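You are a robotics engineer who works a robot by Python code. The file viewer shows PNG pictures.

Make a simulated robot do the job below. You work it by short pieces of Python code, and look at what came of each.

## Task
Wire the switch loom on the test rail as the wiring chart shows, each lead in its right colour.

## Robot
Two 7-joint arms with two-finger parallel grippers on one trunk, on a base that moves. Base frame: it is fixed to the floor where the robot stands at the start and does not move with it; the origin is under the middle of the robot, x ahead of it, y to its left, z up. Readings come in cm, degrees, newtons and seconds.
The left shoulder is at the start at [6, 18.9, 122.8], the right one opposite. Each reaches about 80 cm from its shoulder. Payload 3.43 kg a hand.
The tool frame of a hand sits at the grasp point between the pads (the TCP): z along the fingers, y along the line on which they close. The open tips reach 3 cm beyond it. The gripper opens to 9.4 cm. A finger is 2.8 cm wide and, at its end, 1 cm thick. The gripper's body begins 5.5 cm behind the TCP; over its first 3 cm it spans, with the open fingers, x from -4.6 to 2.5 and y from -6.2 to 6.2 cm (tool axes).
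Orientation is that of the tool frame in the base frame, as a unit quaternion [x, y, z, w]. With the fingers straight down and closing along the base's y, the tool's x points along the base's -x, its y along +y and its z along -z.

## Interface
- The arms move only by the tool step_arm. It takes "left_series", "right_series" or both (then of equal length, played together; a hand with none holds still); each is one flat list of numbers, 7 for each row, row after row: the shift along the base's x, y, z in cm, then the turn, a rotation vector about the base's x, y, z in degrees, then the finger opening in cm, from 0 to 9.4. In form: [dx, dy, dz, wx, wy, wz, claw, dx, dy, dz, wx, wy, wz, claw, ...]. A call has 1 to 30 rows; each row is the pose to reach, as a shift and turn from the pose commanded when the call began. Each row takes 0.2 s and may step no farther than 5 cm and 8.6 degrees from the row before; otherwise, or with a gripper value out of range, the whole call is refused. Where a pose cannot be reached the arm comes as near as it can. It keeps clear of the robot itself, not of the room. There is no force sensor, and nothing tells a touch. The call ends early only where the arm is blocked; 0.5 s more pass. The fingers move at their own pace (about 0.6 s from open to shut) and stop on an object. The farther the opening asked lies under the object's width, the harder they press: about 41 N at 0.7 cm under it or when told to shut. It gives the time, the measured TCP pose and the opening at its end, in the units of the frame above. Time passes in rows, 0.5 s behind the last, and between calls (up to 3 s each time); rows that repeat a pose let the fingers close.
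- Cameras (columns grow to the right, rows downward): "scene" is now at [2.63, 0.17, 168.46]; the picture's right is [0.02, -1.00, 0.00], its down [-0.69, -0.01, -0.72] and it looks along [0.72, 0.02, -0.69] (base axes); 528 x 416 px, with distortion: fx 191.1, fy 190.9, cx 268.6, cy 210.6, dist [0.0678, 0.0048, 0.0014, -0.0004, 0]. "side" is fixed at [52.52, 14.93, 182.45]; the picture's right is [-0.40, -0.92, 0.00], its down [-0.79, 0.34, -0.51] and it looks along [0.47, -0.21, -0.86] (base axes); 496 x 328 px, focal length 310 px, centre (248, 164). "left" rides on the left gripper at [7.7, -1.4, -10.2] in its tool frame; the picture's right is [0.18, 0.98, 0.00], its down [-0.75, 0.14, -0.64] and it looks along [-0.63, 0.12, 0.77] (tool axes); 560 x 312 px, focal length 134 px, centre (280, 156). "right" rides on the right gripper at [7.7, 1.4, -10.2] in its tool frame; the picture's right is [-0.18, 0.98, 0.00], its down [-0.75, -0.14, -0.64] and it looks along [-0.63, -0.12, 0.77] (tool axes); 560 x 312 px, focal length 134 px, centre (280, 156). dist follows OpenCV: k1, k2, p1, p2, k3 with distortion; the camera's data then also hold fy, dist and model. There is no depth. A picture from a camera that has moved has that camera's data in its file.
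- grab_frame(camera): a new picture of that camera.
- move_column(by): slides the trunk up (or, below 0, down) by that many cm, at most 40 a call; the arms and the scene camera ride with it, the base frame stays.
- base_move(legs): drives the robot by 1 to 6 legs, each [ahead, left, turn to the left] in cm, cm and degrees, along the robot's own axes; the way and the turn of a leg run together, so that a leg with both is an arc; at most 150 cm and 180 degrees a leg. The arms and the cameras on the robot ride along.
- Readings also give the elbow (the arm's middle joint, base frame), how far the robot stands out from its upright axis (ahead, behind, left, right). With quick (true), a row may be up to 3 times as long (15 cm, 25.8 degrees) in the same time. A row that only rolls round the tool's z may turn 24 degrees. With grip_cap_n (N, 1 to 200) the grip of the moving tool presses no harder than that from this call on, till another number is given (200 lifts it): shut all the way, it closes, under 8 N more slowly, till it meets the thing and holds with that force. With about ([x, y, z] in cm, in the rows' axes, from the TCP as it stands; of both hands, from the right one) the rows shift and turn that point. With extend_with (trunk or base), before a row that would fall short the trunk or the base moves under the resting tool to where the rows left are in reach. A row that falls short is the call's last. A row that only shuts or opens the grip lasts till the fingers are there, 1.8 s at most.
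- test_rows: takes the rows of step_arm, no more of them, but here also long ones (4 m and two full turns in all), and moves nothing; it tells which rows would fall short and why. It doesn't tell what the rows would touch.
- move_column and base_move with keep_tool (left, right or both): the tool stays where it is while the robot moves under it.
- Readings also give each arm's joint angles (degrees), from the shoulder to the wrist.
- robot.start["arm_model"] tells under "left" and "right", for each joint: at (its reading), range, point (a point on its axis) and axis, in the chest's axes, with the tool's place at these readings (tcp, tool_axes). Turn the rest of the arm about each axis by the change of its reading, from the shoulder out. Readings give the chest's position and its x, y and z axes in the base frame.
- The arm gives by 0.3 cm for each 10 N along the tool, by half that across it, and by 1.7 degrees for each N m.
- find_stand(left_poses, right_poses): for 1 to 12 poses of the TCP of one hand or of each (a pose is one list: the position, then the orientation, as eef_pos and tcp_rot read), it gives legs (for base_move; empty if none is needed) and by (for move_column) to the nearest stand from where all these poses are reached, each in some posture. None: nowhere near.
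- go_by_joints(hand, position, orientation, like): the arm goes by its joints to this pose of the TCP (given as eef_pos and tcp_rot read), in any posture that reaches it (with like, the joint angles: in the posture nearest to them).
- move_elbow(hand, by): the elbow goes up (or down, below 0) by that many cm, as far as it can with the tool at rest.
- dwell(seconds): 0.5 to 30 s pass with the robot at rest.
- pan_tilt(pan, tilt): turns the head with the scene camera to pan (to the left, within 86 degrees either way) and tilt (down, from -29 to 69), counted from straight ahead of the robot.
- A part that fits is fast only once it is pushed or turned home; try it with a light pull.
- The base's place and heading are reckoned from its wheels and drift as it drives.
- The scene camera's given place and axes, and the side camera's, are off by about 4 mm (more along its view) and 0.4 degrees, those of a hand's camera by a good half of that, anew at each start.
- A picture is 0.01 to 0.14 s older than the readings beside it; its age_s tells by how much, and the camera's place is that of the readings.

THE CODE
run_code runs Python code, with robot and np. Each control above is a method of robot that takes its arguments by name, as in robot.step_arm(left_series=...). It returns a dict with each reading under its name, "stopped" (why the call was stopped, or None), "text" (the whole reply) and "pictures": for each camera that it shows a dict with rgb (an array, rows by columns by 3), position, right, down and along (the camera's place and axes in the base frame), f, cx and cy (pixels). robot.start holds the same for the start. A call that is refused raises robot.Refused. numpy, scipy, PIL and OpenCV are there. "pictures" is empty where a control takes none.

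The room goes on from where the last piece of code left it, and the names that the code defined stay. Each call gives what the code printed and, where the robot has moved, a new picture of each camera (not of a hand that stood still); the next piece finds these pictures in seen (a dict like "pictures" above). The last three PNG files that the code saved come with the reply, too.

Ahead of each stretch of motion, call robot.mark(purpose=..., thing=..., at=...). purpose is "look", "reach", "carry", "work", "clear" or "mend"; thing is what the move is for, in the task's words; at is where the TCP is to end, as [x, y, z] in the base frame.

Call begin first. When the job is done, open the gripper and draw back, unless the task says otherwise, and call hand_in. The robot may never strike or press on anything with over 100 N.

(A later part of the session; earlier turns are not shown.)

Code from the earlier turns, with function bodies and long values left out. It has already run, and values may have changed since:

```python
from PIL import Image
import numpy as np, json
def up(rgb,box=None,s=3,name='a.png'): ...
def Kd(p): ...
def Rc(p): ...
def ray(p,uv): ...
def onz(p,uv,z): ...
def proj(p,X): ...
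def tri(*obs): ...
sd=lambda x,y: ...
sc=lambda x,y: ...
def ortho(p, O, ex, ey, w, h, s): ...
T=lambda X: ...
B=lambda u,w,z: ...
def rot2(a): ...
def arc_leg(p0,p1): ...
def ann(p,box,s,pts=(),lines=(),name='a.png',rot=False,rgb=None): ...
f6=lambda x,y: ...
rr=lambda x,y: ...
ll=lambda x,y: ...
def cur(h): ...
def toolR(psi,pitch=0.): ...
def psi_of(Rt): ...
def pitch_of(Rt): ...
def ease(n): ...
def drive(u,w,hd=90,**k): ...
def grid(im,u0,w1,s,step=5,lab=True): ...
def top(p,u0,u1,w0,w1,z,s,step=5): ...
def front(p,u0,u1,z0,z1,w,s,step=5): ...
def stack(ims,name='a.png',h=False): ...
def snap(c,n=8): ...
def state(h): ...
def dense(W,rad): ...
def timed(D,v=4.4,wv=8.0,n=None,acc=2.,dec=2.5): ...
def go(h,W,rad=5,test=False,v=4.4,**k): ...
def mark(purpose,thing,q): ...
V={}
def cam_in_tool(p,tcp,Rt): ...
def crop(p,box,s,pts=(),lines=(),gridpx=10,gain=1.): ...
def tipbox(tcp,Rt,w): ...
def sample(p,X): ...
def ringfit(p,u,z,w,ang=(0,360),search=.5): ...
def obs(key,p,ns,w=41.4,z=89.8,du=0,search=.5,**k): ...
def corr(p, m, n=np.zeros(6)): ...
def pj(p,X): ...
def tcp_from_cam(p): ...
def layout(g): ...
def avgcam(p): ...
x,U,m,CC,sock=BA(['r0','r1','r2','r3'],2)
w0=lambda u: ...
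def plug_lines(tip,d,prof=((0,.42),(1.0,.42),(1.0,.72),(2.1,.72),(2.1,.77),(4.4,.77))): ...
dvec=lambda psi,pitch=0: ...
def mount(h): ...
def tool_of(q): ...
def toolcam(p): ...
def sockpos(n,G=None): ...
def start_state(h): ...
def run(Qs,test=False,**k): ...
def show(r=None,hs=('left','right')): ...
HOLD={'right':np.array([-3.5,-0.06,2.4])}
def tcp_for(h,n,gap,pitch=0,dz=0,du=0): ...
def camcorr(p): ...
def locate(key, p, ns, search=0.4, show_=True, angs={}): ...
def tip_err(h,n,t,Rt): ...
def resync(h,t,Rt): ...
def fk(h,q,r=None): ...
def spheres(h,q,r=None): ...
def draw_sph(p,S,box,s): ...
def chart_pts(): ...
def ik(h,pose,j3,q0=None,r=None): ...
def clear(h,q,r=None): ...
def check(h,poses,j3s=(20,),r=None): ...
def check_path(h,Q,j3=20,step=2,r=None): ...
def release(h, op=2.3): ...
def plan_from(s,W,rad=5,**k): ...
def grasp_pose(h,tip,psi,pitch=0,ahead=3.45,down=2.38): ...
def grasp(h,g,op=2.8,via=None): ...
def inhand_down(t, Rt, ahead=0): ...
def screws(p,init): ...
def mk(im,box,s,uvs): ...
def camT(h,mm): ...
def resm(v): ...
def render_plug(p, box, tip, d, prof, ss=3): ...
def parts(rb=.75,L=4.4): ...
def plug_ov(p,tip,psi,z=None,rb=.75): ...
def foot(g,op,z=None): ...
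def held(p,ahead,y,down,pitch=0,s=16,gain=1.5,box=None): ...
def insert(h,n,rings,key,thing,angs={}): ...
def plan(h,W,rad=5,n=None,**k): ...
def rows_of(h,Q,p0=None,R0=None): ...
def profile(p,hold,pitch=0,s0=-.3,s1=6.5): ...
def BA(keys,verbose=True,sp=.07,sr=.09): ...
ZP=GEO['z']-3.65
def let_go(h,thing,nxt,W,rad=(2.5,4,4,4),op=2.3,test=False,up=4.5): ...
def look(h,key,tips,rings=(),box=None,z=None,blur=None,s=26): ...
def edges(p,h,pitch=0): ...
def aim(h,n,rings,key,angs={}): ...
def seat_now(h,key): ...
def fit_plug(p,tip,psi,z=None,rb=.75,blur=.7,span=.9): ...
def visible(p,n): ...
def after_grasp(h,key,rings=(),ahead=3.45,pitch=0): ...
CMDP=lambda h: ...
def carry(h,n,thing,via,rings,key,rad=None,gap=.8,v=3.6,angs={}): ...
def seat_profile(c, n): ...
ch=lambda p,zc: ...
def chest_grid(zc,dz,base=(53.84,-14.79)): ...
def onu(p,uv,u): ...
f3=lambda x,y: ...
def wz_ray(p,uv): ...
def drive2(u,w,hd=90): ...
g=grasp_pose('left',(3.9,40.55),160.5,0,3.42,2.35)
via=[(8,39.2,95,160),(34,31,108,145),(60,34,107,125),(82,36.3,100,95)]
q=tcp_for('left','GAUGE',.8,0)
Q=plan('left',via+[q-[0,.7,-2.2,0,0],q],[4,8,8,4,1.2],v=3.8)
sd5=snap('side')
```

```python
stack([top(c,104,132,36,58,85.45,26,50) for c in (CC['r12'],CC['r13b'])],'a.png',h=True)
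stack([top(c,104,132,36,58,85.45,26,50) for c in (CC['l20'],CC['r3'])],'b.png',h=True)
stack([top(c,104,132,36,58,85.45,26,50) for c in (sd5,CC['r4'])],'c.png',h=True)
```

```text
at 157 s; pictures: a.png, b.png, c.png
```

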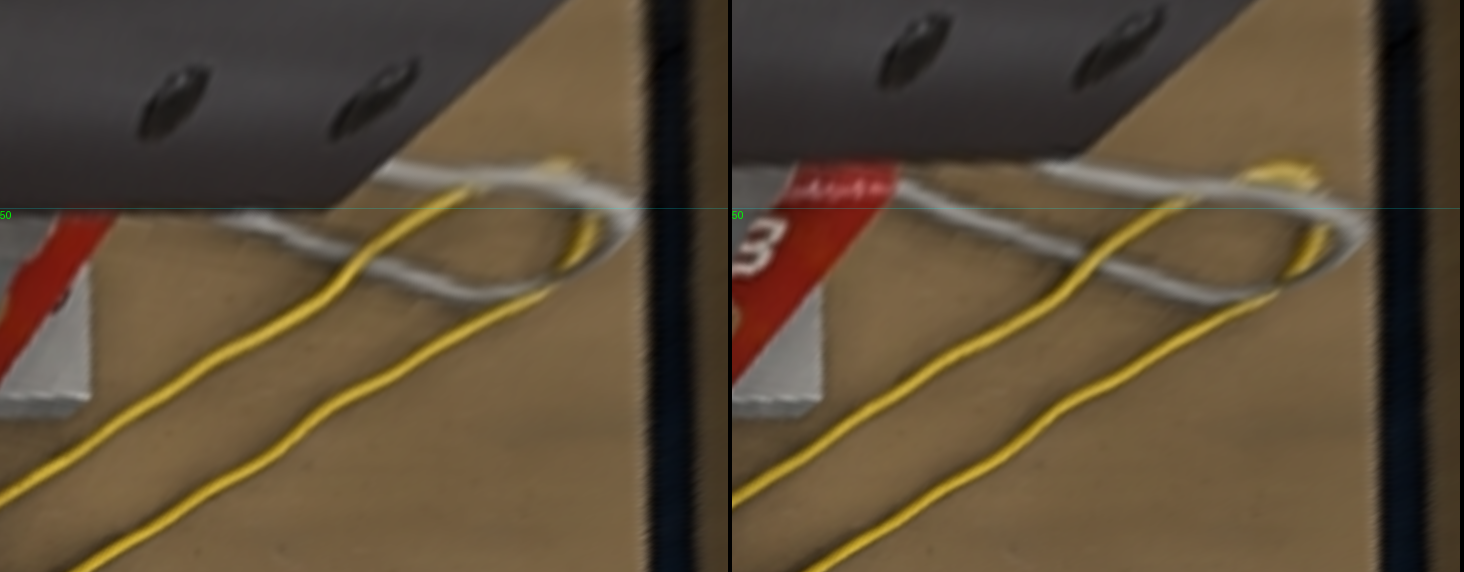

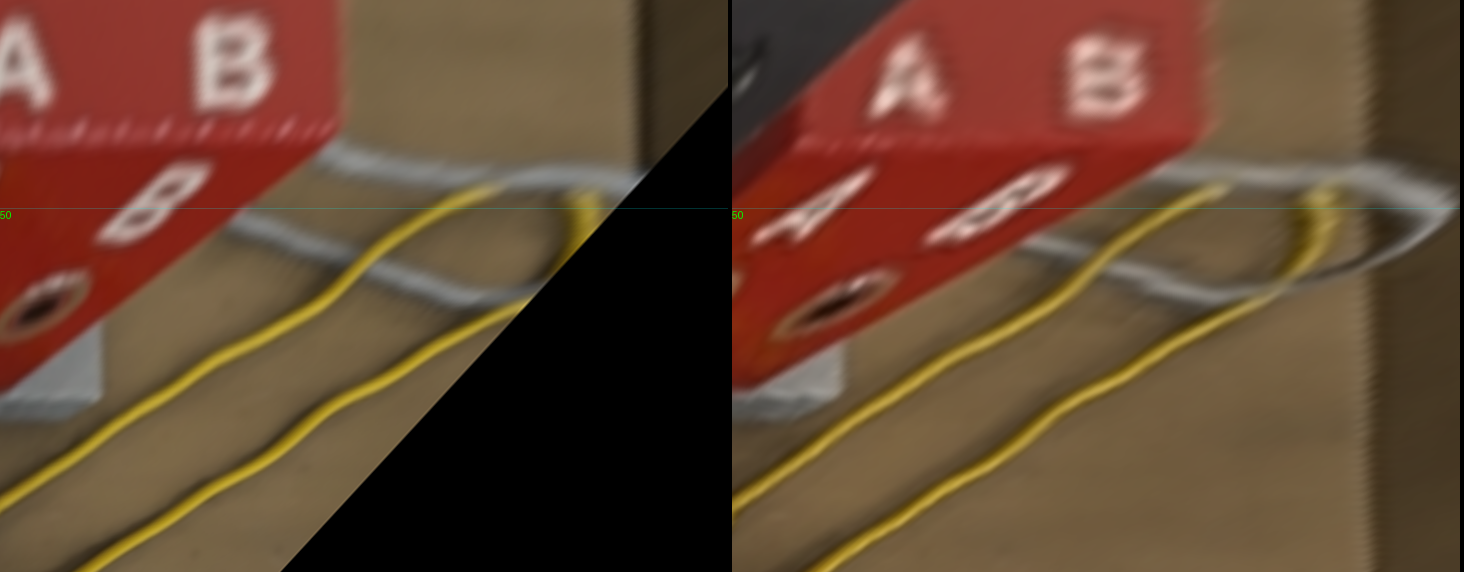

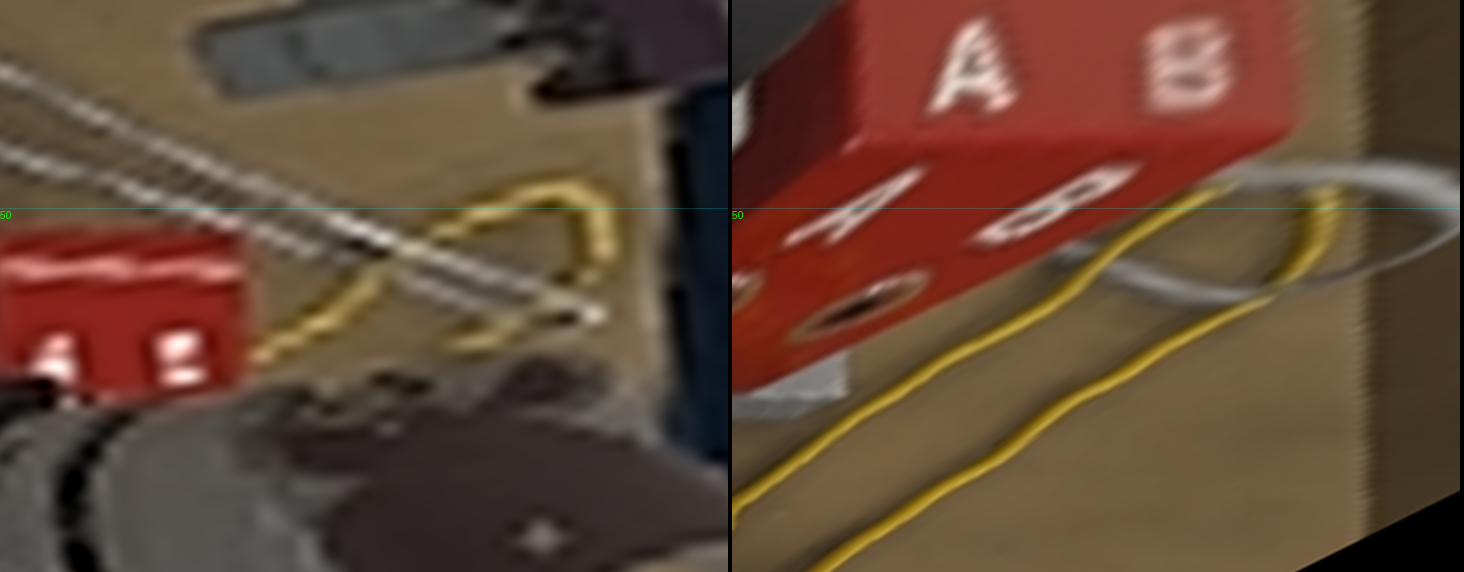

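```python
yl=fit_plug(CC['r12'],(98.6,35.9),210);yr=fit_plug(CC['r12'],(100.4,32.3),208)
stack([crop(CC['r12'],(170,50,290,160),7,lines=plug_ov(CC['r12'],*yl)+plug_ov(CC['r12'],*yr),gridpx=0)])
seat_now('left','l21b')
let_go('left','grey plug in GAUGE','far yellow lead at the left',[(60,37,104,92,0,3),(22,36,104,100,0,3)],rad=(4,8),up=8)
```

```text
plug tip [98.65 35.33] psi 213.1 cost 0.151
plug tip [100.59  31.94] psi 213.3 cost 0.164
clear/err [(10.3, 23, 0.0), (7.1, 23, 0.0), (6.3, 23, 0.0), (6.5, 23, 0.0), (14.9, 23, 0.0), (26.3, 23, 0.0), (33.2, 23, 0.0), (33.2, 23, 0.0)]
19 rows
cmd left [85.6  39.53 91.86 90.48  0.    2.3 ] read-cmd [-0.06  0.26 -0.18]
left [85.54 39.79 91.68] psi 90.2 pitch 0.1 roll -0.1 w 2.34 q [-53.6, 87.9, 5.6, 39.1, -0.1, 47.0, 53.8] elbow [ 67.58  26.76 128.2 ]
t 157.4 base [ 60.98   1.58 131.95] hd 90.2 stopped None []
cmd left [ 22.  36. 104. 100.   0.   3.] read-cmd [-0.02  0.05  0.01]
left [ 21.98  36.05 104.01] psi 99.8 pitch 0.1 roll 0.1 w 2.91 q [35.1, 32.3, 32.4, 100.3, -0.4, 14.8, -25.1] elbow [ 28.08  27.38 150.05]
t 162.2 base [ 60.97   1.58 132.62] hd 90.2 stopped None []
at 162 s; pictures: scene, left, side, a.png
```

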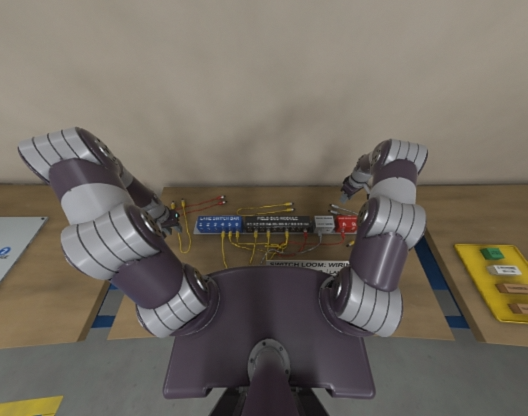

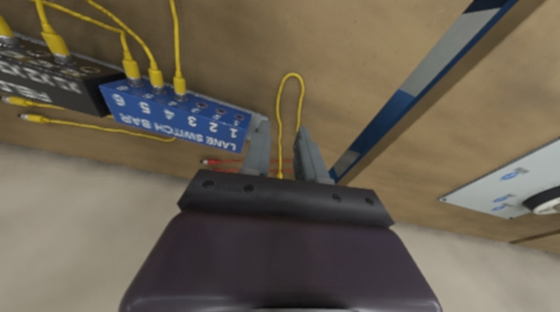

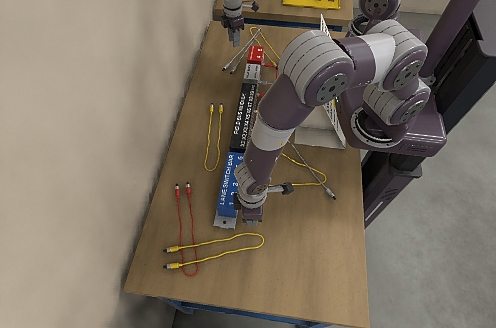

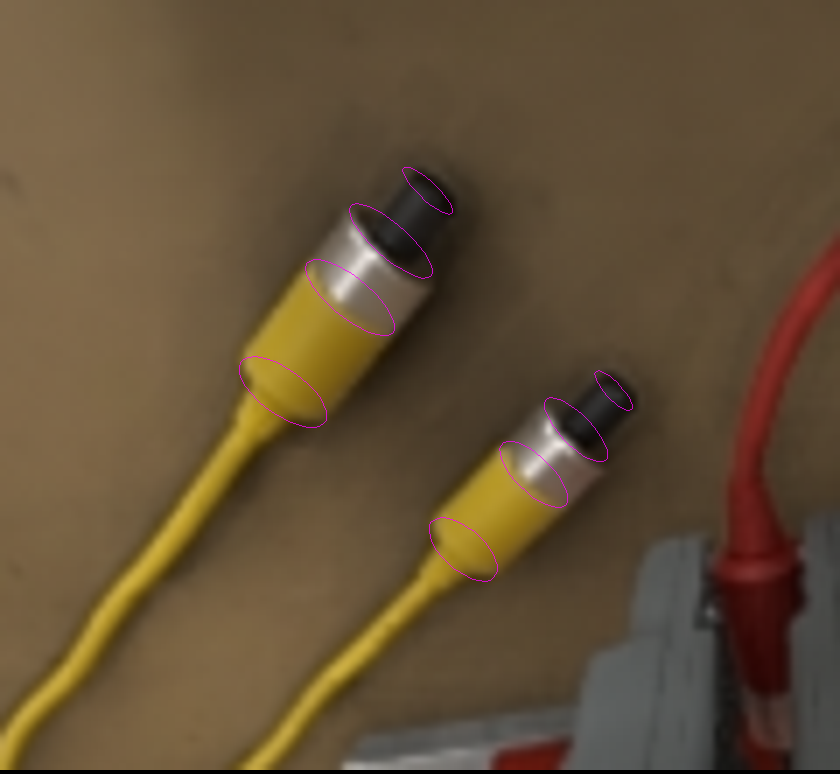

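```python
W=[(102,42,101,185,0,3),(102.4,37.6,96,213,0,3)]
Q=plan('right',W,4,wv=8.3);check_path('right',Q,20,3)
mark('reach','right yellow lead, to swing it clear',(101.5,37.2,88.3));run({'right':Q})
f=look('right','r23',[(yl[0],213),(yr[0],213)],['MARK','B','X9','X8'],box=(86,118,20,46))
```

```text
clear/err [(22.6, 12, 0.0), (20.4, 23, 0.0), (16.8, 21, 0.0), (12.9, 21, 0.0), (11.8, 21, 0.0), (11.8, 21, 0.0)]
cmd right [102.4  37.6  96.  213.    0.    3. ] read-cmd [0.18 0.   0.09]
right [102.58  37.6   96.09] psi -146.7 pitch -0.1 roll 0.0 w 2.95 q [37.3, 50.8, 27.8, 90.0, 0.2, 11.3, -160.5] elbow [ 97.11  30.68 142.51]
t 165.1 base [ 60.97   1.58 132.67] hd 90.2 stopped None []
Traceback (most recent call last):
  File "code82", line 5, in <module>
    f=look('right','r23',[(yl[0],213),(yr[0],213)],['MARK','B','X9','X8'],box=(86,118,20,46))
  File "code53", line 11, in look
    if rings: t,Rt=locate(key,p,rings,show_=False);c=CC[key]
                   ~~~~~~^^^^^^^^^^^^^^^^^^^^^^^^^
  File "code26", line 39, in locate
    o=least_squares(res,np.zeros(6),loss='soft_l1');q=corr(q0,o.x)
  File "code26", line 37, in res
    q=corr(q0,y);sc_=q['f']/((X-q['position'])@q['along'])
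                              ~^~~~~~~~~~~~~~
ValueError: operands could not be broadcast together with shapes (0,) (3,)
at 165 s; pictures: scene, right, side
```

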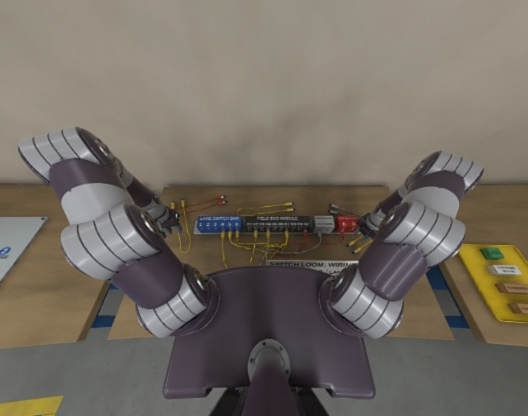

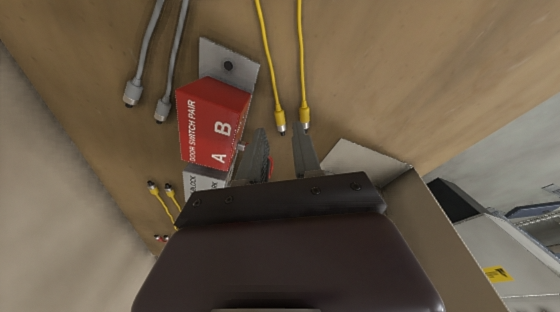

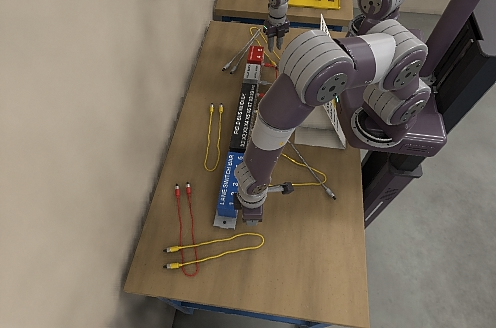

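```python
import inspect
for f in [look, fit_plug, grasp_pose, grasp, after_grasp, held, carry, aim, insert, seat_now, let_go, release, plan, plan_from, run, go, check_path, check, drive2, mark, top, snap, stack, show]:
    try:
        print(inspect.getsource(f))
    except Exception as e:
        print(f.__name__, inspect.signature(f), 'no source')
```

```text
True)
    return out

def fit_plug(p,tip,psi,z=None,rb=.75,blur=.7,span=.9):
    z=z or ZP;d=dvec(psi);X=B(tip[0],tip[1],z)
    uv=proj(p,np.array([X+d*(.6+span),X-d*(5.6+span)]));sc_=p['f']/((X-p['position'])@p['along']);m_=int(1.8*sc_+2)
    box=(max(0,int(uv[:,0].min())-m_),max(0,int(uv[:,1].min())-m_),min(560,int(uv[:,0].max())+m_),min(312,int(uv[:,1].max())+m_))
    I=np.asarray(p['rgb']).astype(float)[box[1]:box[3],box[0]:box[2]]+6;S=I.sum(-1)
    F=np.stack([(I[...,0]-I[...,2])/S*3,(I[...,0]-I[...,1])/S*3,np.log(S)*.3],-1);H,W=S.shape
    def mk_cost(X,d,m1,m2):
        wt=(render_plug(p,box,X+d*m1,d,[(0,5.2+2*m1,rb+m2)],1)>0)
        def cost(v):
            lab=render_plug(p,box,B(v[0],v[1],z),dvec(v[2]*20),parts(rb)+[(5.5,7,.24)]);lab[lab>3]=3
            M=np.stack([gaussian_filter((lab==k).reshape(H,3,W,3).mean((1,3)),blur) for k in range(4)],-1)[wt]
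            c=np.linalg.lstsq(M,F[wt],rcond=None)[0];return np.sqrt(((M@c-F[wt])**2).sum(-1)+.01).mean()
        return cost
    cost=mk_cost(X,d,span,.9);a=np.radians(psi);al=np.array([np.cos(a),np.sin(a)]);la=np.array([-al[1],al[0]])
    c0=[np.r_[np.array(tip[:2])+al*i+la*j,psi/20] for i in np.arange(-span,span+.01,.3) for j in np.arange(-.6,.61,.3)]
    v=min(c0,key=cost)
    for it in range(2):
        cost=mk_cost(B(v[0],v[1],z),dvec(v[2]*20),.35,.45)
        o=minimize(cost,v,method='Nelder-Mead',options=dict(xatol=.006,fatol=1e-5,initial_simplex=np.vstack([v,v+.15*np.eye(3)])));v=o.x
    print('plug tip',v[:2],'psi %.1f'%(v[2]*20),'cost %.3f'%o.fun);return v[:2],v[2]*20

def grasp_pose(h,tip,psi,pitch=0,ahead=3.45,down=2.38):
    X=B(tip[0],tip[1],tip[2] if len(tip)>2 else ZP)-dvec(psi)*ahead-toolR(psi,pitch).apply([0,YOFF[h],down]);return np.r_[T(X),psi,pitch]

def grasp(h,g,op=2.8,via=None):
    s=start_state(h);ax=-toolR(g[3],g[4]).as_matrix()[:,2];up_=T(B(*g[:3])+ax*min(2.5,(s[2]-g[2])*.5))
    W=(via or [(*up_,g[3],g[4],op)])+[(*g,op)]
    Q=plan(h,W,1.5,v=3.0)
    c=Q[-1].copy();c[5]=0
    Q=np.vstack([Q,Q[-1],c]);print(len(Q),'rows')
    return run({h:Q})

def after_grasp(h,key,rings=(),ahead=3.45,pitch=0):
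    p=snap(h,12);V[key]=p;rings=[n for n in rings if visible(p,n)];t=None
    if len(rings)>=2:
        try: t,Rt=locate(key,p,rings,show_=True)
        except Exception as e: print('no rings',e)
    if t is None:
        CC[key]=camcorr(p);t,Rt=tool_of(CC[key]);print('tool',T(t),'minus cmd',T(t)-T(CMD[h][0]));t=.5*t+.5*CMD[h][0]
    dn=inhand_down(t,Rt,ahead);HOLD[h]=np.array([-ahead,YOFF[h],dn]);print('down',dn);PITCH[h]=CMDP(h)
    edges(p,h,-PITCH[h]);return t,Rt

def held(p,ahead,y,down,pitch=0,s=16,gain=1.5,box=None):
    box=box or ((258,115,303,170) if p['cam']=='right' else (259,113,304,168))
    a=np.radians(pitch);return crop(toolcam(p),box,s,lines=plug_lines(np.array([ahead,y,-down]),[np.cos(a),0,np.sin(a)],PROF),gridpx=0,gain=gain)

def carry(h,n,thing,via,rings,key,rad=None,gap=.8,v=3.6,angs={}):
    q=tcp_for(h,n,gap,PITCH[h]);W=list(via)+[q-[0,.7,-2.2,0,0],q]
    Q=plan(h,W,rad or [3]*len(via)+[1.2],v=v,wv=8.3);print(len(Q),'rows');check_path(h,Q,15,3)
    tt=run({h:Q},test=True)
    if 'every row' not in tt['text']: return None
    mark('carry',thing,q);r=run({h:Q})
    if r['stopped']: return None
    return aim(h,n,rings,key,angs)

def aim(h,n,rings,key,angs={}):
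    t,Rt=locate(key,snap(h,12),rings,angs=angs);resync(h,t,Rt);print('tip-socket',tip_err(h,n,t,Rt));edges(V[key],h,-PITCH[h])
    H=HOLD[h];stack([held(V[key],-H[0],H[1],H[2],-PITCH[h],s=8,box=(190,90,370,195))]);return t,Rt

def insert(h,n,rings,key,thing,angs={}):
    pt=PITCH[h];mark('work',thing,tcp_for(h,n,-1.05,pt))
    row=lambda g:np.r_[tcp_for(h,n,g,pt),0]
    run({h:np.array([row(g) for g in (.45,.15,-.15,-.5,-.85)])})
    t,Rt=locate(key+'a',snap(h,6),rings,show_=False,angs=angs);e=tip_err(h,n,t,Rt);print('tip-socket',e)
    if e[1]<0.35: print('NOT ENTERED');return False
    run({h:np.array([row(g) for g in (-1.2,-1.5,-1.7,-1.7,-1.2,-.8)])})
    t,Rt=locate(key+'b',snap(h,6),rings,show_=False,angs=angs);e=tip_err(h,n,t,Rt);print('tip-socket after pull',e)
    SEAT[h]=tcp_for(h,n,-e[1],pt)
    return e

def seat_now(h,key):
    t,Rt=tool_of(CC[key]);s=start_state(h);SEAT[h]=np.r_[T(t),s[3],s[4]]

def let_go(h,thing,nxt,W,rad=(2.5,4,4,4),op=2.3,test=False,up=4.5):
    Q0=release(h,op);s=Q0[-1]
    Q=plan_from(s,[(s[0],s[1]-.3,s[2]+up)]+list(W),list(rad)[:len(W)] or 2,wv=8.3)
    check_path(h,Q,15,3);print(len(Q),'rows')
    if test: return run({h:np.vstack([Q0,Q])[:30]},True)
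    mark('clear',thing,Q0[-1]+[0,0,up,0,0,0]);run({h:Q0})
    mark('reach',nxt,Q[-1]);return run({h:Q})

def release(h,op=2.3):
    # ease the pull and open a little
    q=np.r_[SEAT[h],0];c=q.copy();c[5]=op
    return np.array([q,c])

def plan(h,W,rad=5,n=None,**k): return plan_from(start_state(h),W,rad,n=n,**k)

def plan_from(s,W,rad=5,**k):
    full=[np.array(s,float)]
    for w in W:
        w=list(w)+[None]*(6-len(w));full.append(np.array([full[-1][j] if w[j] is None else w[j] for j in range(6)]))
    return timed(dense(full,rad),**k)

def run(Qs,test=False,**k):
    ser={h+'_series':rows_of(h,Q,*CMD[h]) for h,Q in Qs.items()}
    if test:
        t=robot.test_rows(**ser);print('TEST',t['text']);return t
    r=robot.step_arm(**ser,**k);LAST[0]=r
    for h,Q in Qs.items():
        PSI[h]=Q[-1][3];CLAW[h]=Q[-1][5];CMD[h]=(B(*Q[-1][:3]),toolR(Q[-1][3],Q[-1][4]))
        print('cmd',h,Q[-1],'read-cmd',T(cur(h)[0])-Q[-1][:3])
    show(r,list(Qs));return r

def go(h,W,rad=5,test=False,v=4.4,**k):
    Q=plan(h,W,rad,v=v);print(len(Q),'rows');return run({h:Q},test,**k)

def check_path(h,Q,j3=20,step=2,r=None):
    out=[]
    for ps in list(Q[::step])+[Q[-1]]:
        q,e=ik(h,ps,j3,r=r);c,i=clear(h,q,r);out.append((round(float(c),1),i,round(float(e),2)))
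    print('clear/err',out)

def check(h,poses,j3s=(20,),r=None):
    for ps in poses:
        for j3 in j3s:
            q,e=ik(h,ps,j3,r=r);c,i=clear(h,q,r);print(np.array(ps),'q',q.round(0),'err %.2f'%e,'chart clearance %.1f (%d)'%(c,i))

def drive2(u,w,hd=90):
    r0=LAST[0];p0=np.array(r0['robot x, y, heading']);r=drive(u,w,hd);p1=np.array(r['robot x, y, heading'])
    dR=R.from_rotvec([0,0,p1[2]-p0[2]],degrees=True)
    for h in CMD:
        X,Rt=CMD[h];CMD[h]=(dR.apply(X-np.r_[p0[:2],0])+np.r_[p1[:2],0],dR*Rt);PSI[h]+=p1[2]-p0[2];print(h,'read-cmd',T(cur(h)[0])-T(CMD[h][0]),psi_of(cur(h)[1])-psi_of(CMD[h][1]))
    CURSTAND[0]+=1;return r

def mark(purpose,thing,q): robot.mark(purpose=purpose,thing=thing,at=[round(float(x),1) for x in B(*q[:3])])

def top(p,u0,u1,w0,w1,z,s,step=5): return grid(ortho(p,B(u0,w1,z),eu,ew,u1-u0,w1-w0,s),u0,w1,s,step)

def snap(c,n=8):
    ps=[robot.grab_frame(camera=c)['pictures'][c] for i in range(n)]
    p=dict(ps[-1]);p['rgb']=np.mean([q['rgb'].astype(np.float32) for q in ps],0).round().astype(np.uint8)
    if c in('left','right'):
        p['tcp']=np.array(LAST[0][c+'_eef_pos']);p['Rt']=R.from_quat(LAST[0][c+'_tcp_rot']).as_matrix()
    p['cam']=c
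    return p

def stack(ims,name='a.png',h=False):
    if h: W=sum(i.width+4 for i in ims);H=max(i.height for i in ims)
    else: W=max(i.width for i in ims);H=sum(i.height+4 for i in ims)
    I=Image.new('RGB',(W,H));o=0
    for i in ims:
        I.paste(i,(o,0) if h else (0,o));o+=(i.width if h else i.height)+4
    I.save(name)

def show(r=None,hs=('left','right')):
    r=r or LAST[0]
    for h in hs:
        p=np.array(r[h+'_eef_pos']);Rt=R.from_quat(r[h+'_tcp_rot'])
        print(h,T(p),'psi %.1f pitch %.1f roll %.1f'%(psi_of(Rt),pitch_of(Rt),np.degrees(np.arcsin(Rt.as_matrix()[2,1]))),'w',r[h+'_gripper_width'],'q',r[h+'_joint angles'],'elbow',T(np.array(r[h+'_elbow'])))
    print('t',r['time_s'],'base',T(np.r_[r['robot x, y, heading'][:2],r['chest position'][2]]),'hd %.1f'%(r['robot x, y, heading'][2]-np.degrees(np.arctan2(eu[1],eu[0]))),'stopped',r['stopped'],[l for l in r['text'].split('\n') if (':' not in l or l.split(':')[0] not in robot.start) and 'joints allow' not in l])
at 165 s; pictures: none, as the robot has not moved
```

```python
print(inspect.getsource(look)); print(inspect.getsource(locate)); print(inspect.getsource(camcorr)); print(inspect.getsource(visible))
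pr=snap('right',10);ps=snap('scene',10);pd=snap('side',10)
Image.fromarray(pr['rgb']).resize((1400,780),Image.LANCZOS).save('a.png')
stack([top(camcorr(ps),0,130,0,72,85.6,11),top(camcorr(pd),0,130,0,72,85.6,11)],'b.png')
stack([top(camcorr(pr),85,130,15,65,85.7,20)],'c.png')
show()
```

```text
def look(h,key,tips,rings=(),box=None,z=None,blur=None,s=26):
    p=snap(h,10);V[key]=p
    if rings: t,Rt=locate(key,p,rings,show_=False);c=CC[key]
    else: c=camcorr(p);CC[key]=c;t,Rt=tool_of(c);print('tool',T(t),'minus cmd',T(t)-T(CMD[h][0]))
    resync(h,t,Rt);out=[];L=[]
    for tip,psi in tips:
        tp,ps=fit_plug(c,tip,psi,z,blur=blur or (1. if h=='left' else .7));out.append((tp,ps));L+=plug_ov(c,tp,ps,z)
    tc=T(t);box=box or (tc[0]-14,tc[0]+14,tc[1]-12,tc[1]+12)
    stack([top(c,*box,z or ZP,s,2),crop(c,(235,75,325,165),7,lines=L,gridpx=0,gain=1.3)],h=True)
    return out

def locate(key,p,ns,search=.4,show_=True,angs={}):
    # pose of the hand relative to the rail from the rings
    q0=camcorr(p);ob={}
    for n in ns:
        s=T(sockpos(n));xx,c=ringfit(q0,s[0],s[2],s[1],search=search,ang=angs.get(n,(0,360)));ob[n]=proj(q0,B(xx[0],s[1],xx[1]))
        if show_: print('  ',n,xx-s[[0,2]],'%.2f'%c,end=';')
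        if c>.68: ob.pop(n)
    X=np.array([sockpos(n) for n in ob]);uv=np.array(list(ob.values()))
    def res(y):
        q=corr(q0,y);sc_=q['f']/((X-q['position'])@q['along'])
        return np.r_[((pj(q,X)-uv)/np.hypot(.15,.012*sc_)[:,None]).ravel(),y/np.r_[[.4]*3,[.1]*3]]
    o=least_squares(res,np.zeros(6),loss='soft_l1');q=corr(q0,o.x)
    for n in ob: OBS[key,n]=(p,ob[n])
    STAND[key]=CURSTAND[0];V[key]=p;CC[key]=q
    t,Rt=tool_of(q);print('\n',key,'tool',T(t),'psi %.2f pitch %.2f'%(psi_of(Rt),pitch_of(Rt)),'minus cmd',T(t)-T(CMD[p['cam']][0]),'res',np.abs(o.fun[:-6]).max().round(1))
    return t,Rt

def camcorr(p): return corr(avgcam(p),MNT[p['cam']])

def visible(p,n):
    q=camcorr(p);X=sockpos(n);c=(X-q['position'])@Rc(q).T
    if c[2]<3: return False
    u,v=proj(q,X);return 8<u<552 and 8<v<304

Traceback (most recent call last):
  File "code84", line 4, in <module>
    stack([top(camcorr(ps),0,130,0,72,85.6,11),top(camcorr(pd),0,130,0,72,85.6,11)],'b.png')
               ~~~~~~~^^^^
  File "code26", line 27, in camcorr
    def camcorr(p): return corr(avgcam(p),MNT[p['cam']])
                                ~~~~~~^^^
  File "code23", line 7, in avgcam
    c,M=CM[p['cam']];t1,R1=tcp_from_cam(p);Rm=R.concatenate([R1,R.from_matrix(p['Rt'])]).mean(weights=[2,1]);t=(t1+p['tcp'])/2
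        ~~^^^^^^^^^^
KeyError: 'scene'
at 165 s; pictures: a.png
```

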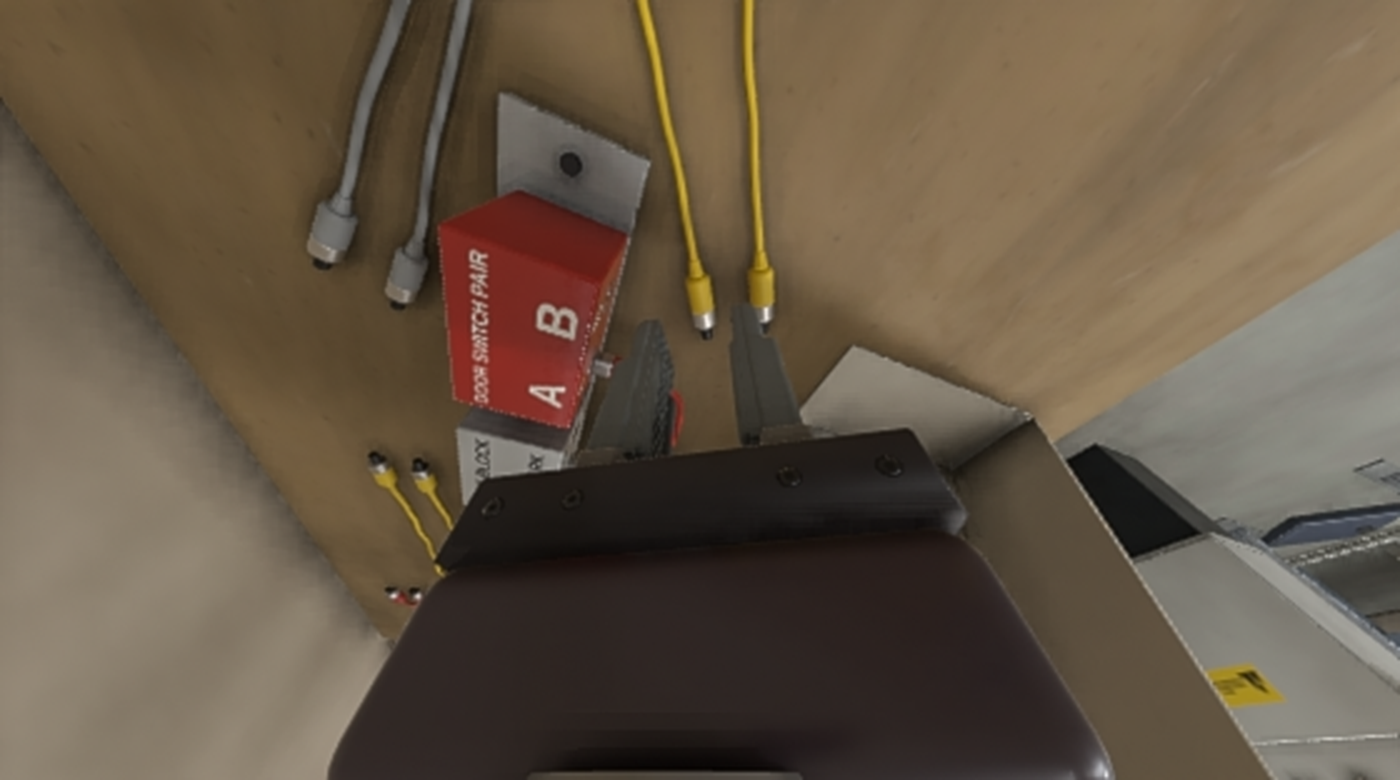

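```python
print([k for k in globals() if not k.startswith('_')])
stack([top(ps,0,130,0,72,85.6,11),top(pd,0,130,0,72,85.6,11)],'b.png')
stack([top(camcorr(pr),85,130,15,65,85.7,20)],'c.png')
show()
```

```text
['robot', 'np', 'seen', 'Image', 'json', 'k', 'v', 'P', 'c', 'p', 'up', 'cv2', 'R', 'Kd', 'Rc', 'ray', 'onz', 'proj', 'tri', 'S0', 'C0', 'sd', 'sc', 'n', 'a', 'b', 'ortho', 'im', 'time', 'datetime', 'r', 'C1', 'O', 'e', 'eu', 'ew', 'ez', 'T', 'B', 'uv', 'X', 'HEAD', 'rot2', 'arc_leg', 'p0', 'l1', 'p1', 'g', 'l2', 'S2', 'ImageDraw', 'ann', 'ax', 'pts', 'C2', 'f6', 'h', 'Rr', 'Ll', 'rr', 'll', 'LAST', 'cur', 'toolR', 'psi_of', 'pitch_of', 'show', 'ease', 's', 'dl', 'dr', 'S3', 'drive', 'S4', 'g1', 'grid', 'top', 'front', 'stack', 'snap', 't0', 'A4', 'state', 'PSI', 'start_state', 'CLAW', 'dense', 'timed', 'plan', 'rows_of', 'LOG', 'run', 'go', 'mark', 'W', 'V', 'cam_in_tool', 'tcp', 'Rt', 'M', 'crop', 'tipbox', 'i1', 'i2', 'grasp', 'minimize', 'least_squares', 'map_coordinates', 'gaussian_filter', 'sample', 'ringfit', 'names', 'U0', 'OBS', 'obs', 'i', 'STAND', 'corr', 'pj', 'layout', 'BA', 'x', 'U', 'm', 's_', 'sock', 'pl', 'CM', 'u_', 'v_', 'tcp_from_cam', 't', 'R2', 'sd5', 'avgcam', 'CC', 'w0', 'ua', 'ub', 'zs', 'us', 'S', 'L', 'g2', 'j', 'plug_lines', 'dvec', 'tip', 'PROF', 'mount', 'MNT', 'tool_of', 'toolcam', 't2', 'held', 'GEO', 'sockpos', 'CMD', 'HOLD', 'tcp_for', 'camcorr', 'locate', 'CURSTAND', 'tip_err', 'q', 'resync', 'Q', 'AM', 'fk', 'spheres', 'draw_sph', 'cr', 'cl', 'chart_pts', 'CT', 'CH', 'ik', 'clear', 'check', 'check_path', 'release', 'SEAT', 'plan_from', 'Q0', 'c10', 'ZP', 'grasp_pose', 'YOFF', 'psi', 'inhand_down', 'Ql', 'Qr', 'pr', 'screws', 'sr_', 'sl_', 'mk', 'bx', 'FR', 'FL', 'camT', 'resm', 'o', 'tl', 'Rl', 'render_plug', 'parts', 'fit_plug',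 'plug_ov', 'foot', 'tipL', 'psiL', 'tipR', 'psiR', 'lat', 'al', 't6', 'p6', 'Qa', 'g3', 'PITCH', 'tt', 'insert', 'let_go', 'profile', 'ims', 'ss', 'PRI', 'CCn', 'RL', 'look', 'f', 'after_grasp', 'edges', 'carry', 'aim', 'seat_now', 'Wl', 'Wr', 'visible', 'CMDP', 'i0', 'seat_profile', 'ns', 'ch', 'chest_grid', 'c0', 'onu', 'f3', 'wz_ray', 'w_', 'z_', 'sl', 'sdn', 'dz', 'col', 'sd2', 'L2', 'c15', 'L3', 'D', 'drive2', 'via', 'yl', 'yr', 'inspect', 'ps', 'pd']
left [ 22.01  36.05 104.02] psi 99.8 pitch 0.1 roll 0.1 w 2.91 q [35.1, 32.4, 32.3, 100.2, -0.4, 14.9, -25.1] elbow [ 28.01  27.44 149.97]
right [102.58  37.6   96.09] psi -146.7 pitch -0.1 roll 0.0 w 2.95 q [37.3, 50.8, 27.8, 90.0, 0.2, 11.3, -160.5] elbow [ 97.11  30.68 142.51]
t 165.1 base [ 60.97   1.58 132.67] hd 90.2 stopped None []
at 165 s; pictures: b.png, c.png
```

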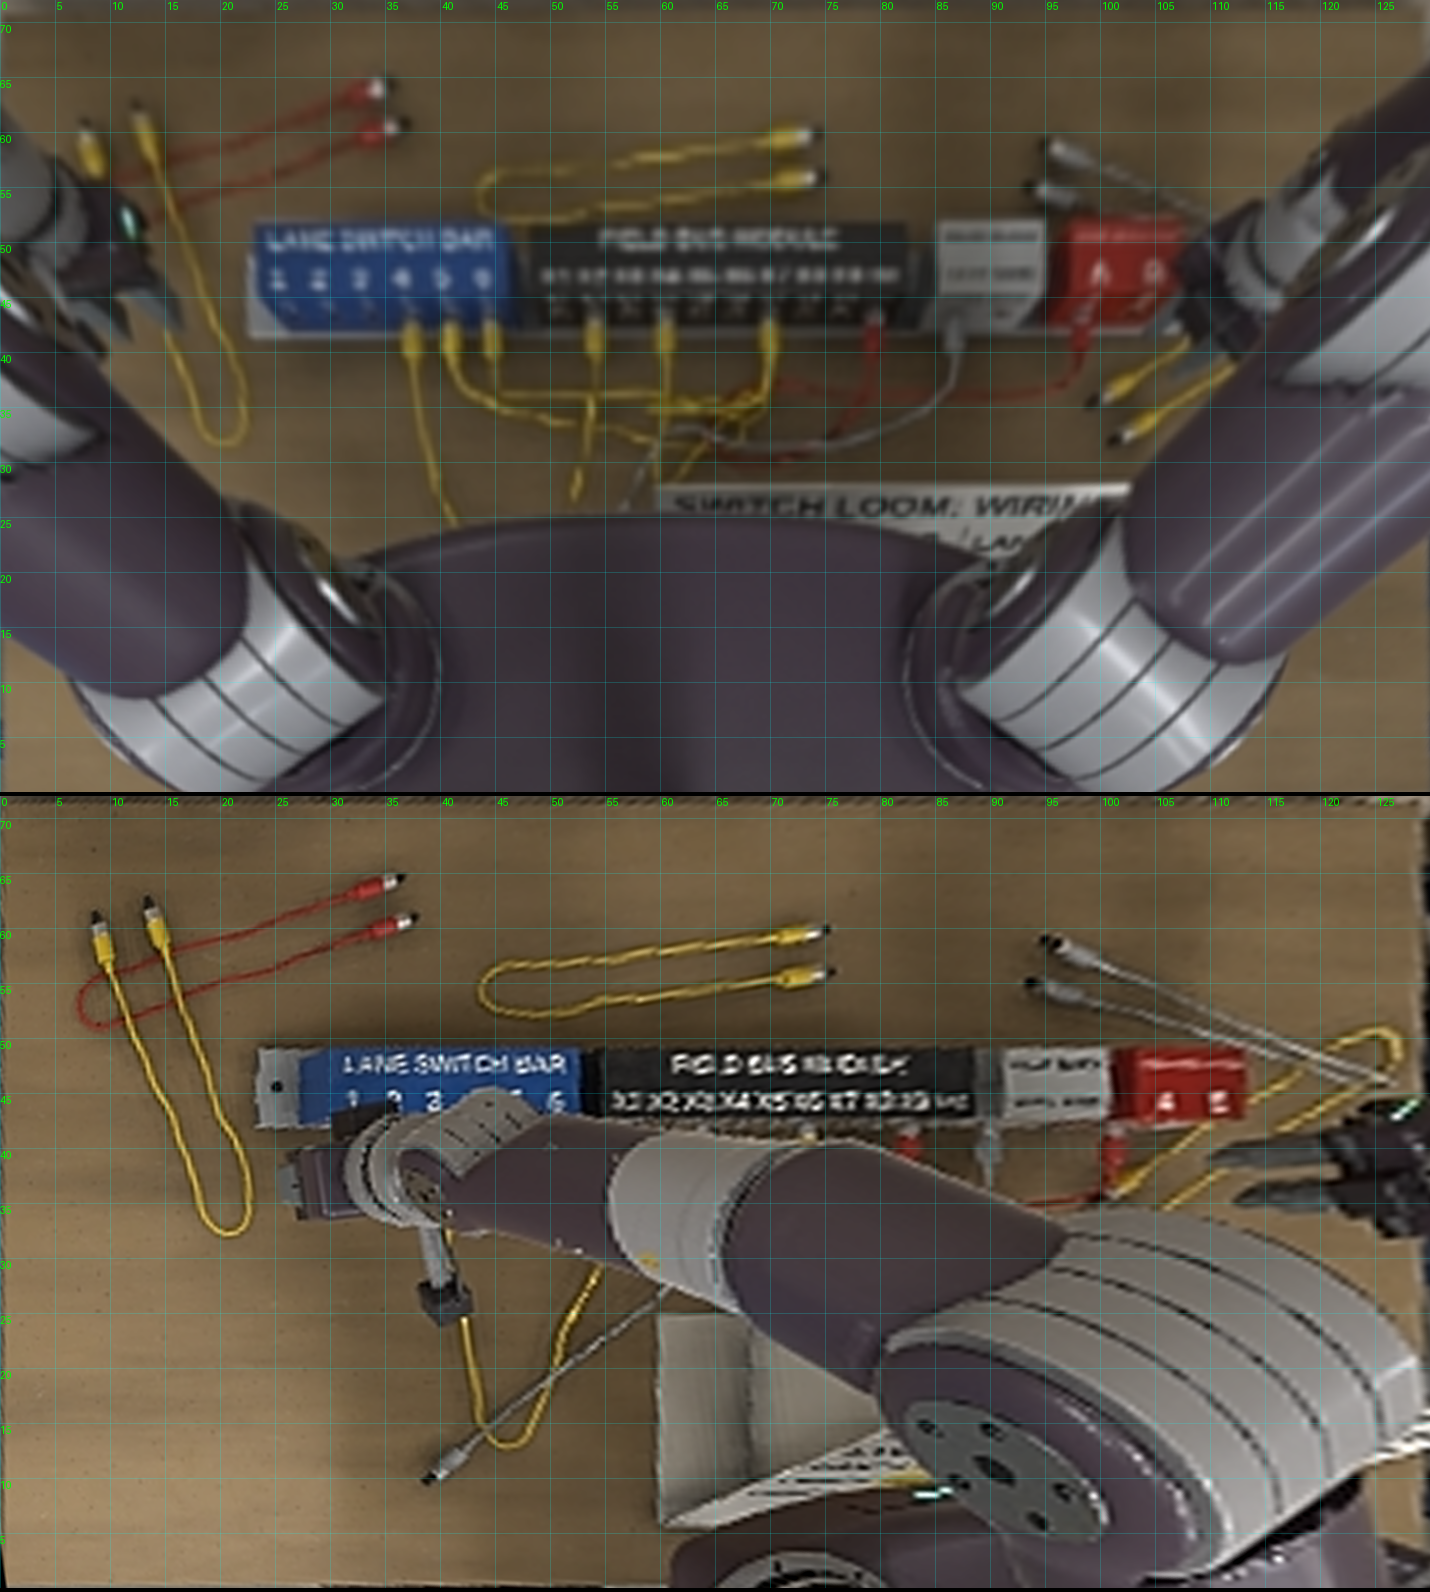

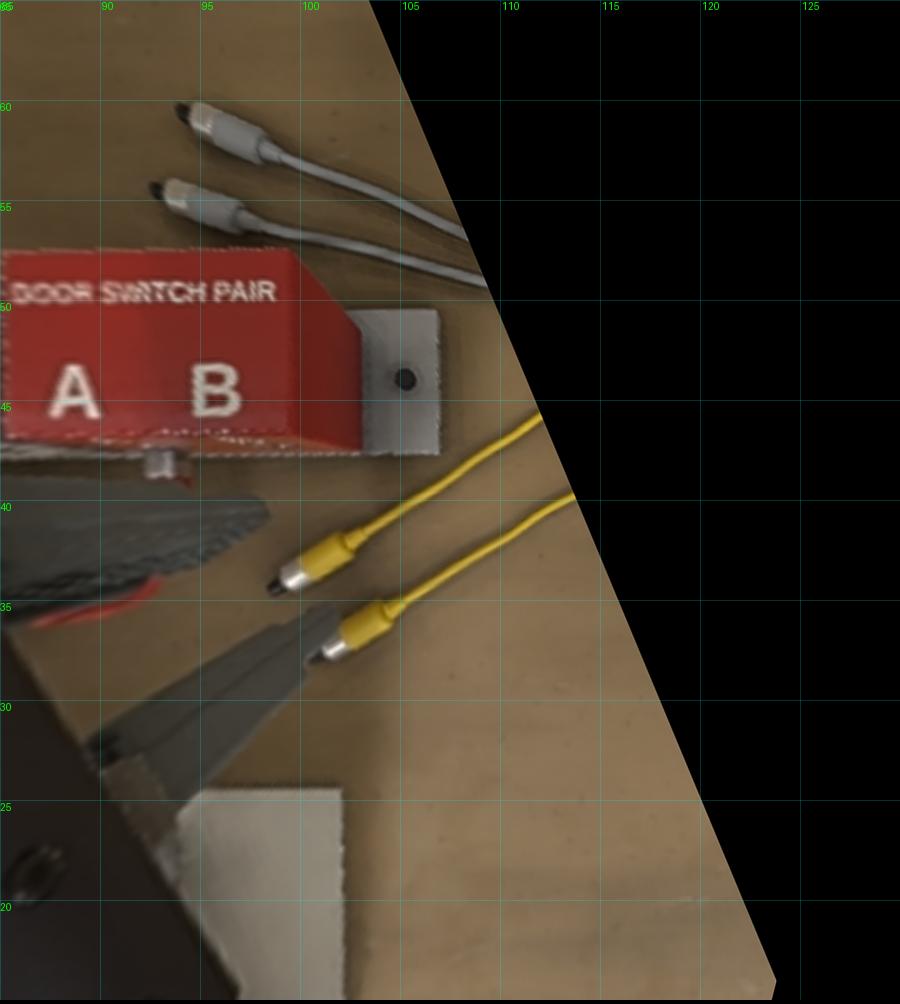

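```python
ks=[k for k in V if V[k].get('cam')=='right']
for k in ks:
    p=V[k];c=(B(123,48,86)-p['position'])@Rc(p).T
    if c[2]>1:
        uv=proj(p,B(123,48,86))
        if 0<uv[0]<560 and 0<uv[1]<312: print(k,np.round(uv),round(float(np.linalg.norm(c)),1),T(p['position']).round(0))
print(list(V)[-12:])
pd=snap('side',30);ps=snap('scene',30)
stack([top(pd,100,130,35,60,85.6,36),],'a.png')
```

```text
r1 [319. 254.] 82.7 [ 44.  33. 105.]
r2 [325. 271.] 80.9 [45. 32. 98.]
r3 [106. 198.] 54.3 [ 76.  28. 104.]
r4 [ 85. 200.] 52.0 [ 77.  30. 102.]
r5 [ 79. 197.] 51.5 [ 77.  31. 102.]
r6 [ 78. 197.] 51.4 [ 77.  31. 102.]
r7 [ 76. 196.] 51.3 [ 77.  32. 102.]
r8 [ 75. 196.] 51.2 [ 77.  32. 102.]
r9 [ 75. 195.] 51.2 [ 77.  32. 102.]
r10 [243. 272.] 70.4 [ 59.  25. 105.]
r11 [249. 278.] 72.1 [57. 22. 99.]
r12 [157. 191.] 36.7 [ 95.  31. 102.]
r13a [154. 187.] 36.2 [ 95.  32. 102.]
r13b [151. 185.] 36.0 [ 95.  32. 102.]
r16 [ 25. 208.] 68.3 [ 59.  30. 102.]
r17a [ 21. 204.] 68.3 [ 59.  31. 102.]
r17b [ 15. 204.] 67.9 [ 59.  32. 102.]
r20 [ 53. 204.] 60.0 [ 68.  30. 102.]
r21a [ 49. 202.] 59.9 [ 68.  31. 102.]
r21b [ 50. 199.] 59.7 [ 68.  31. 102.]
['l14', 'l15', 'l16', 'l17a', 'l17b', 'l18', 'r22', 'l19', 'l20', 'l21a', 'l21b', 'r23']
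at 165 s; pictures: a.png
```

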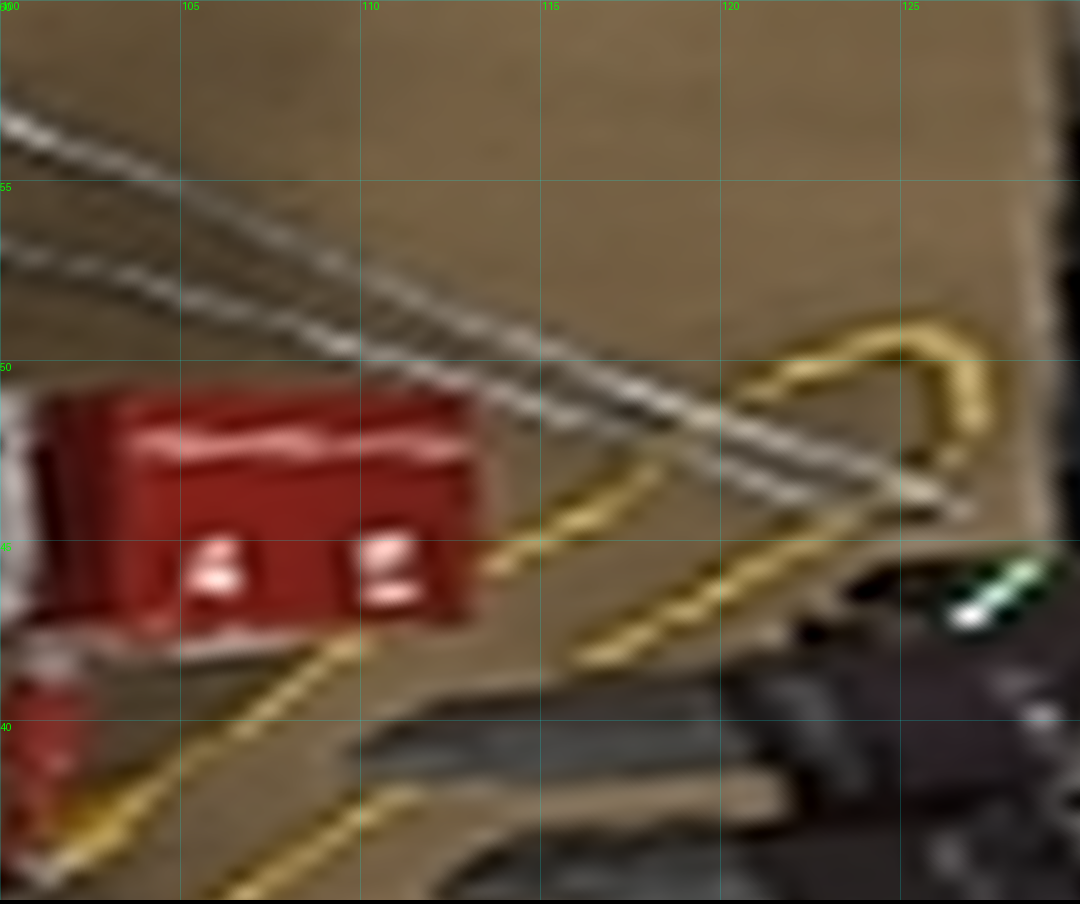

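```python
ims=[]
for k in ['r12','r13b','r22','r4']:
    p=V[k];c=(B(120,48,86)-p['position'])@Rc(p).T
    u,v=proj(p,B(119,48,86));print(k,u,v,c,T(p['position']))
    if c[2]>0 and -40<u<600 and -30<v<340:
        u=int(np.clip(u,45,515));v=int(np.clip(v,28,284))
        ims.append(crop(p,(u-45,v-28,u+45,v+28),9,gridpx=0,gain=1.3))
stack(ims,'a.png')
```

```text
r12 174.89079222792608 189.05648181816832 [-21.42   6.56  26.15] [ 94.99  30.69 102.14]
r13b 169.9017663205721 183.01736175210814 [-21.68   5.22  25.29] [ 94.9   32.36 102.2 ]
r22 127.04188368994784 -33.58231956797442 [-18.42 -22.02  15.06] [100.27  46.87 111.71]
r4 100.34045411483288 198.18004246542458 [-39.22   9.11  28.61] [ 76.96  29.9  102.1 ]
at 165 s; pictures: a.png
```

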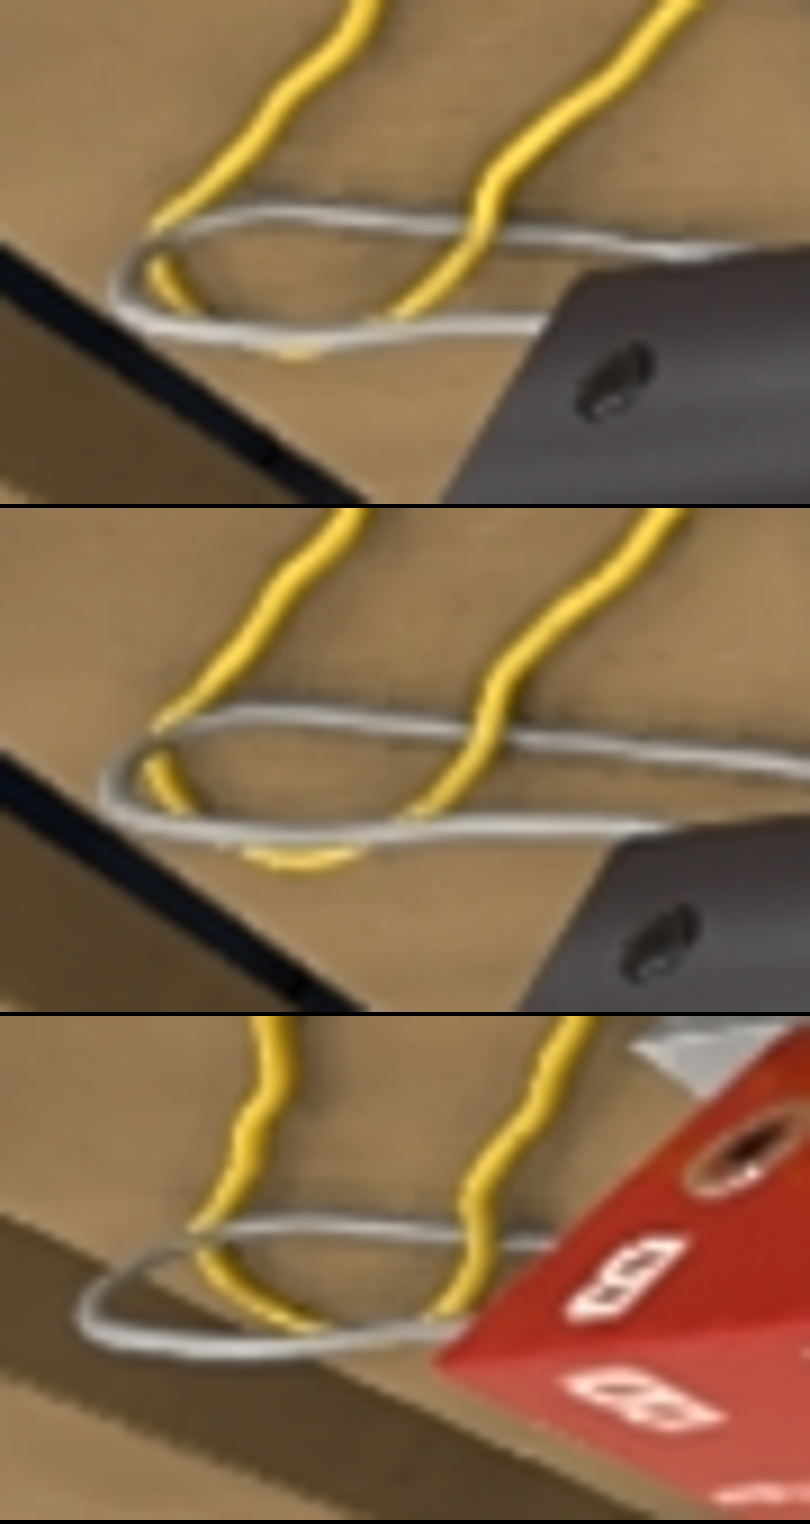

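```python
o=look('right','r23',[((98.65,35.33),213),((100.6,31.9),213)])
g=grasp_pose('right',*o[0],0,3.45,2.35);print(g)
piv=np.array([122,48.]);d=g[:2]-piv;rad_=np.hypot(*d);a0=np.degrees(np.arctan2(d[1],d[0]));print(rad_,a0)
for k in (1.,.6,.3,0):
    W=[(*g[:3],g[3],0,3)]+[(*(piv+rad_*np.array([np.cos(np.radians(a0+a)),np.sin(np.radians(a0+a))])),88.8,g[3]+a*k,0,3) for a in (15,30,45)]
    Q=plan('right',W,2);print(k,Q[-1]);run({'right':Q},test=True)
```

```text
tool [102.45  37.58  96.12] minus cmd [ 0.05 -0.02  0.12]
plug tip [98.76 35.52] psi 213.5 cost 0.157
plug tip [100.57  32.36] psi 210.5 cost 0.186
[101.67  37.37  88.16 213.53   0.  ]
22.940670413864943 -152.39951614165753
1.0 [115.14  26.11  88.8  258.53   0.     3.  ]
TEST right hand would fall short: row 6, 7, 8, 9, 10 (row 6: joint 7 at its end (1 is at the shoulder); short by 2.0 cm and 5.0 degrees; another posture of the arm reaches the last pose; with extend_with the robot looks for a place from which the rows are in reach)
0.6 [115.14  26.11  88.8  240.53   0.     3.  ]
TEST right hand would fall short: row 5, 6, 7, 8 (row 5: joint 7 at its end (1 is at the shoulder); short by 1.6 cm and 2.0 degrees; another posture of the arm reaches the last pose; with extend_with the robot looks for a place from which the rows are in reach)
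0.3 [115.14  26.11  88.8  227.03   0.     3.  ]
TEST right hand would fall short: row 6, 7, 8 (row 6: joint 7 at its end (1 is at the shoulder); short by 4.1 cm and 3.0 degrees; another posture of the arm reaches the last pose; with extend_with the robot looks for a place from which the rows are in reach)
0 [115.14  26.11  88.8  213.53   0.     3.  ]
TEST right hand would fall short: row 6, 7, 8 (row 6: joint 7 at its end (1 is at the shoulder); short by 1.2 cm and 1.0 degrees; another posture of the arm reaches the last pose; with extend_with the robot looks for a place from which the rows are in reach)
at 165 s; pictures: scene, side, a.png
```

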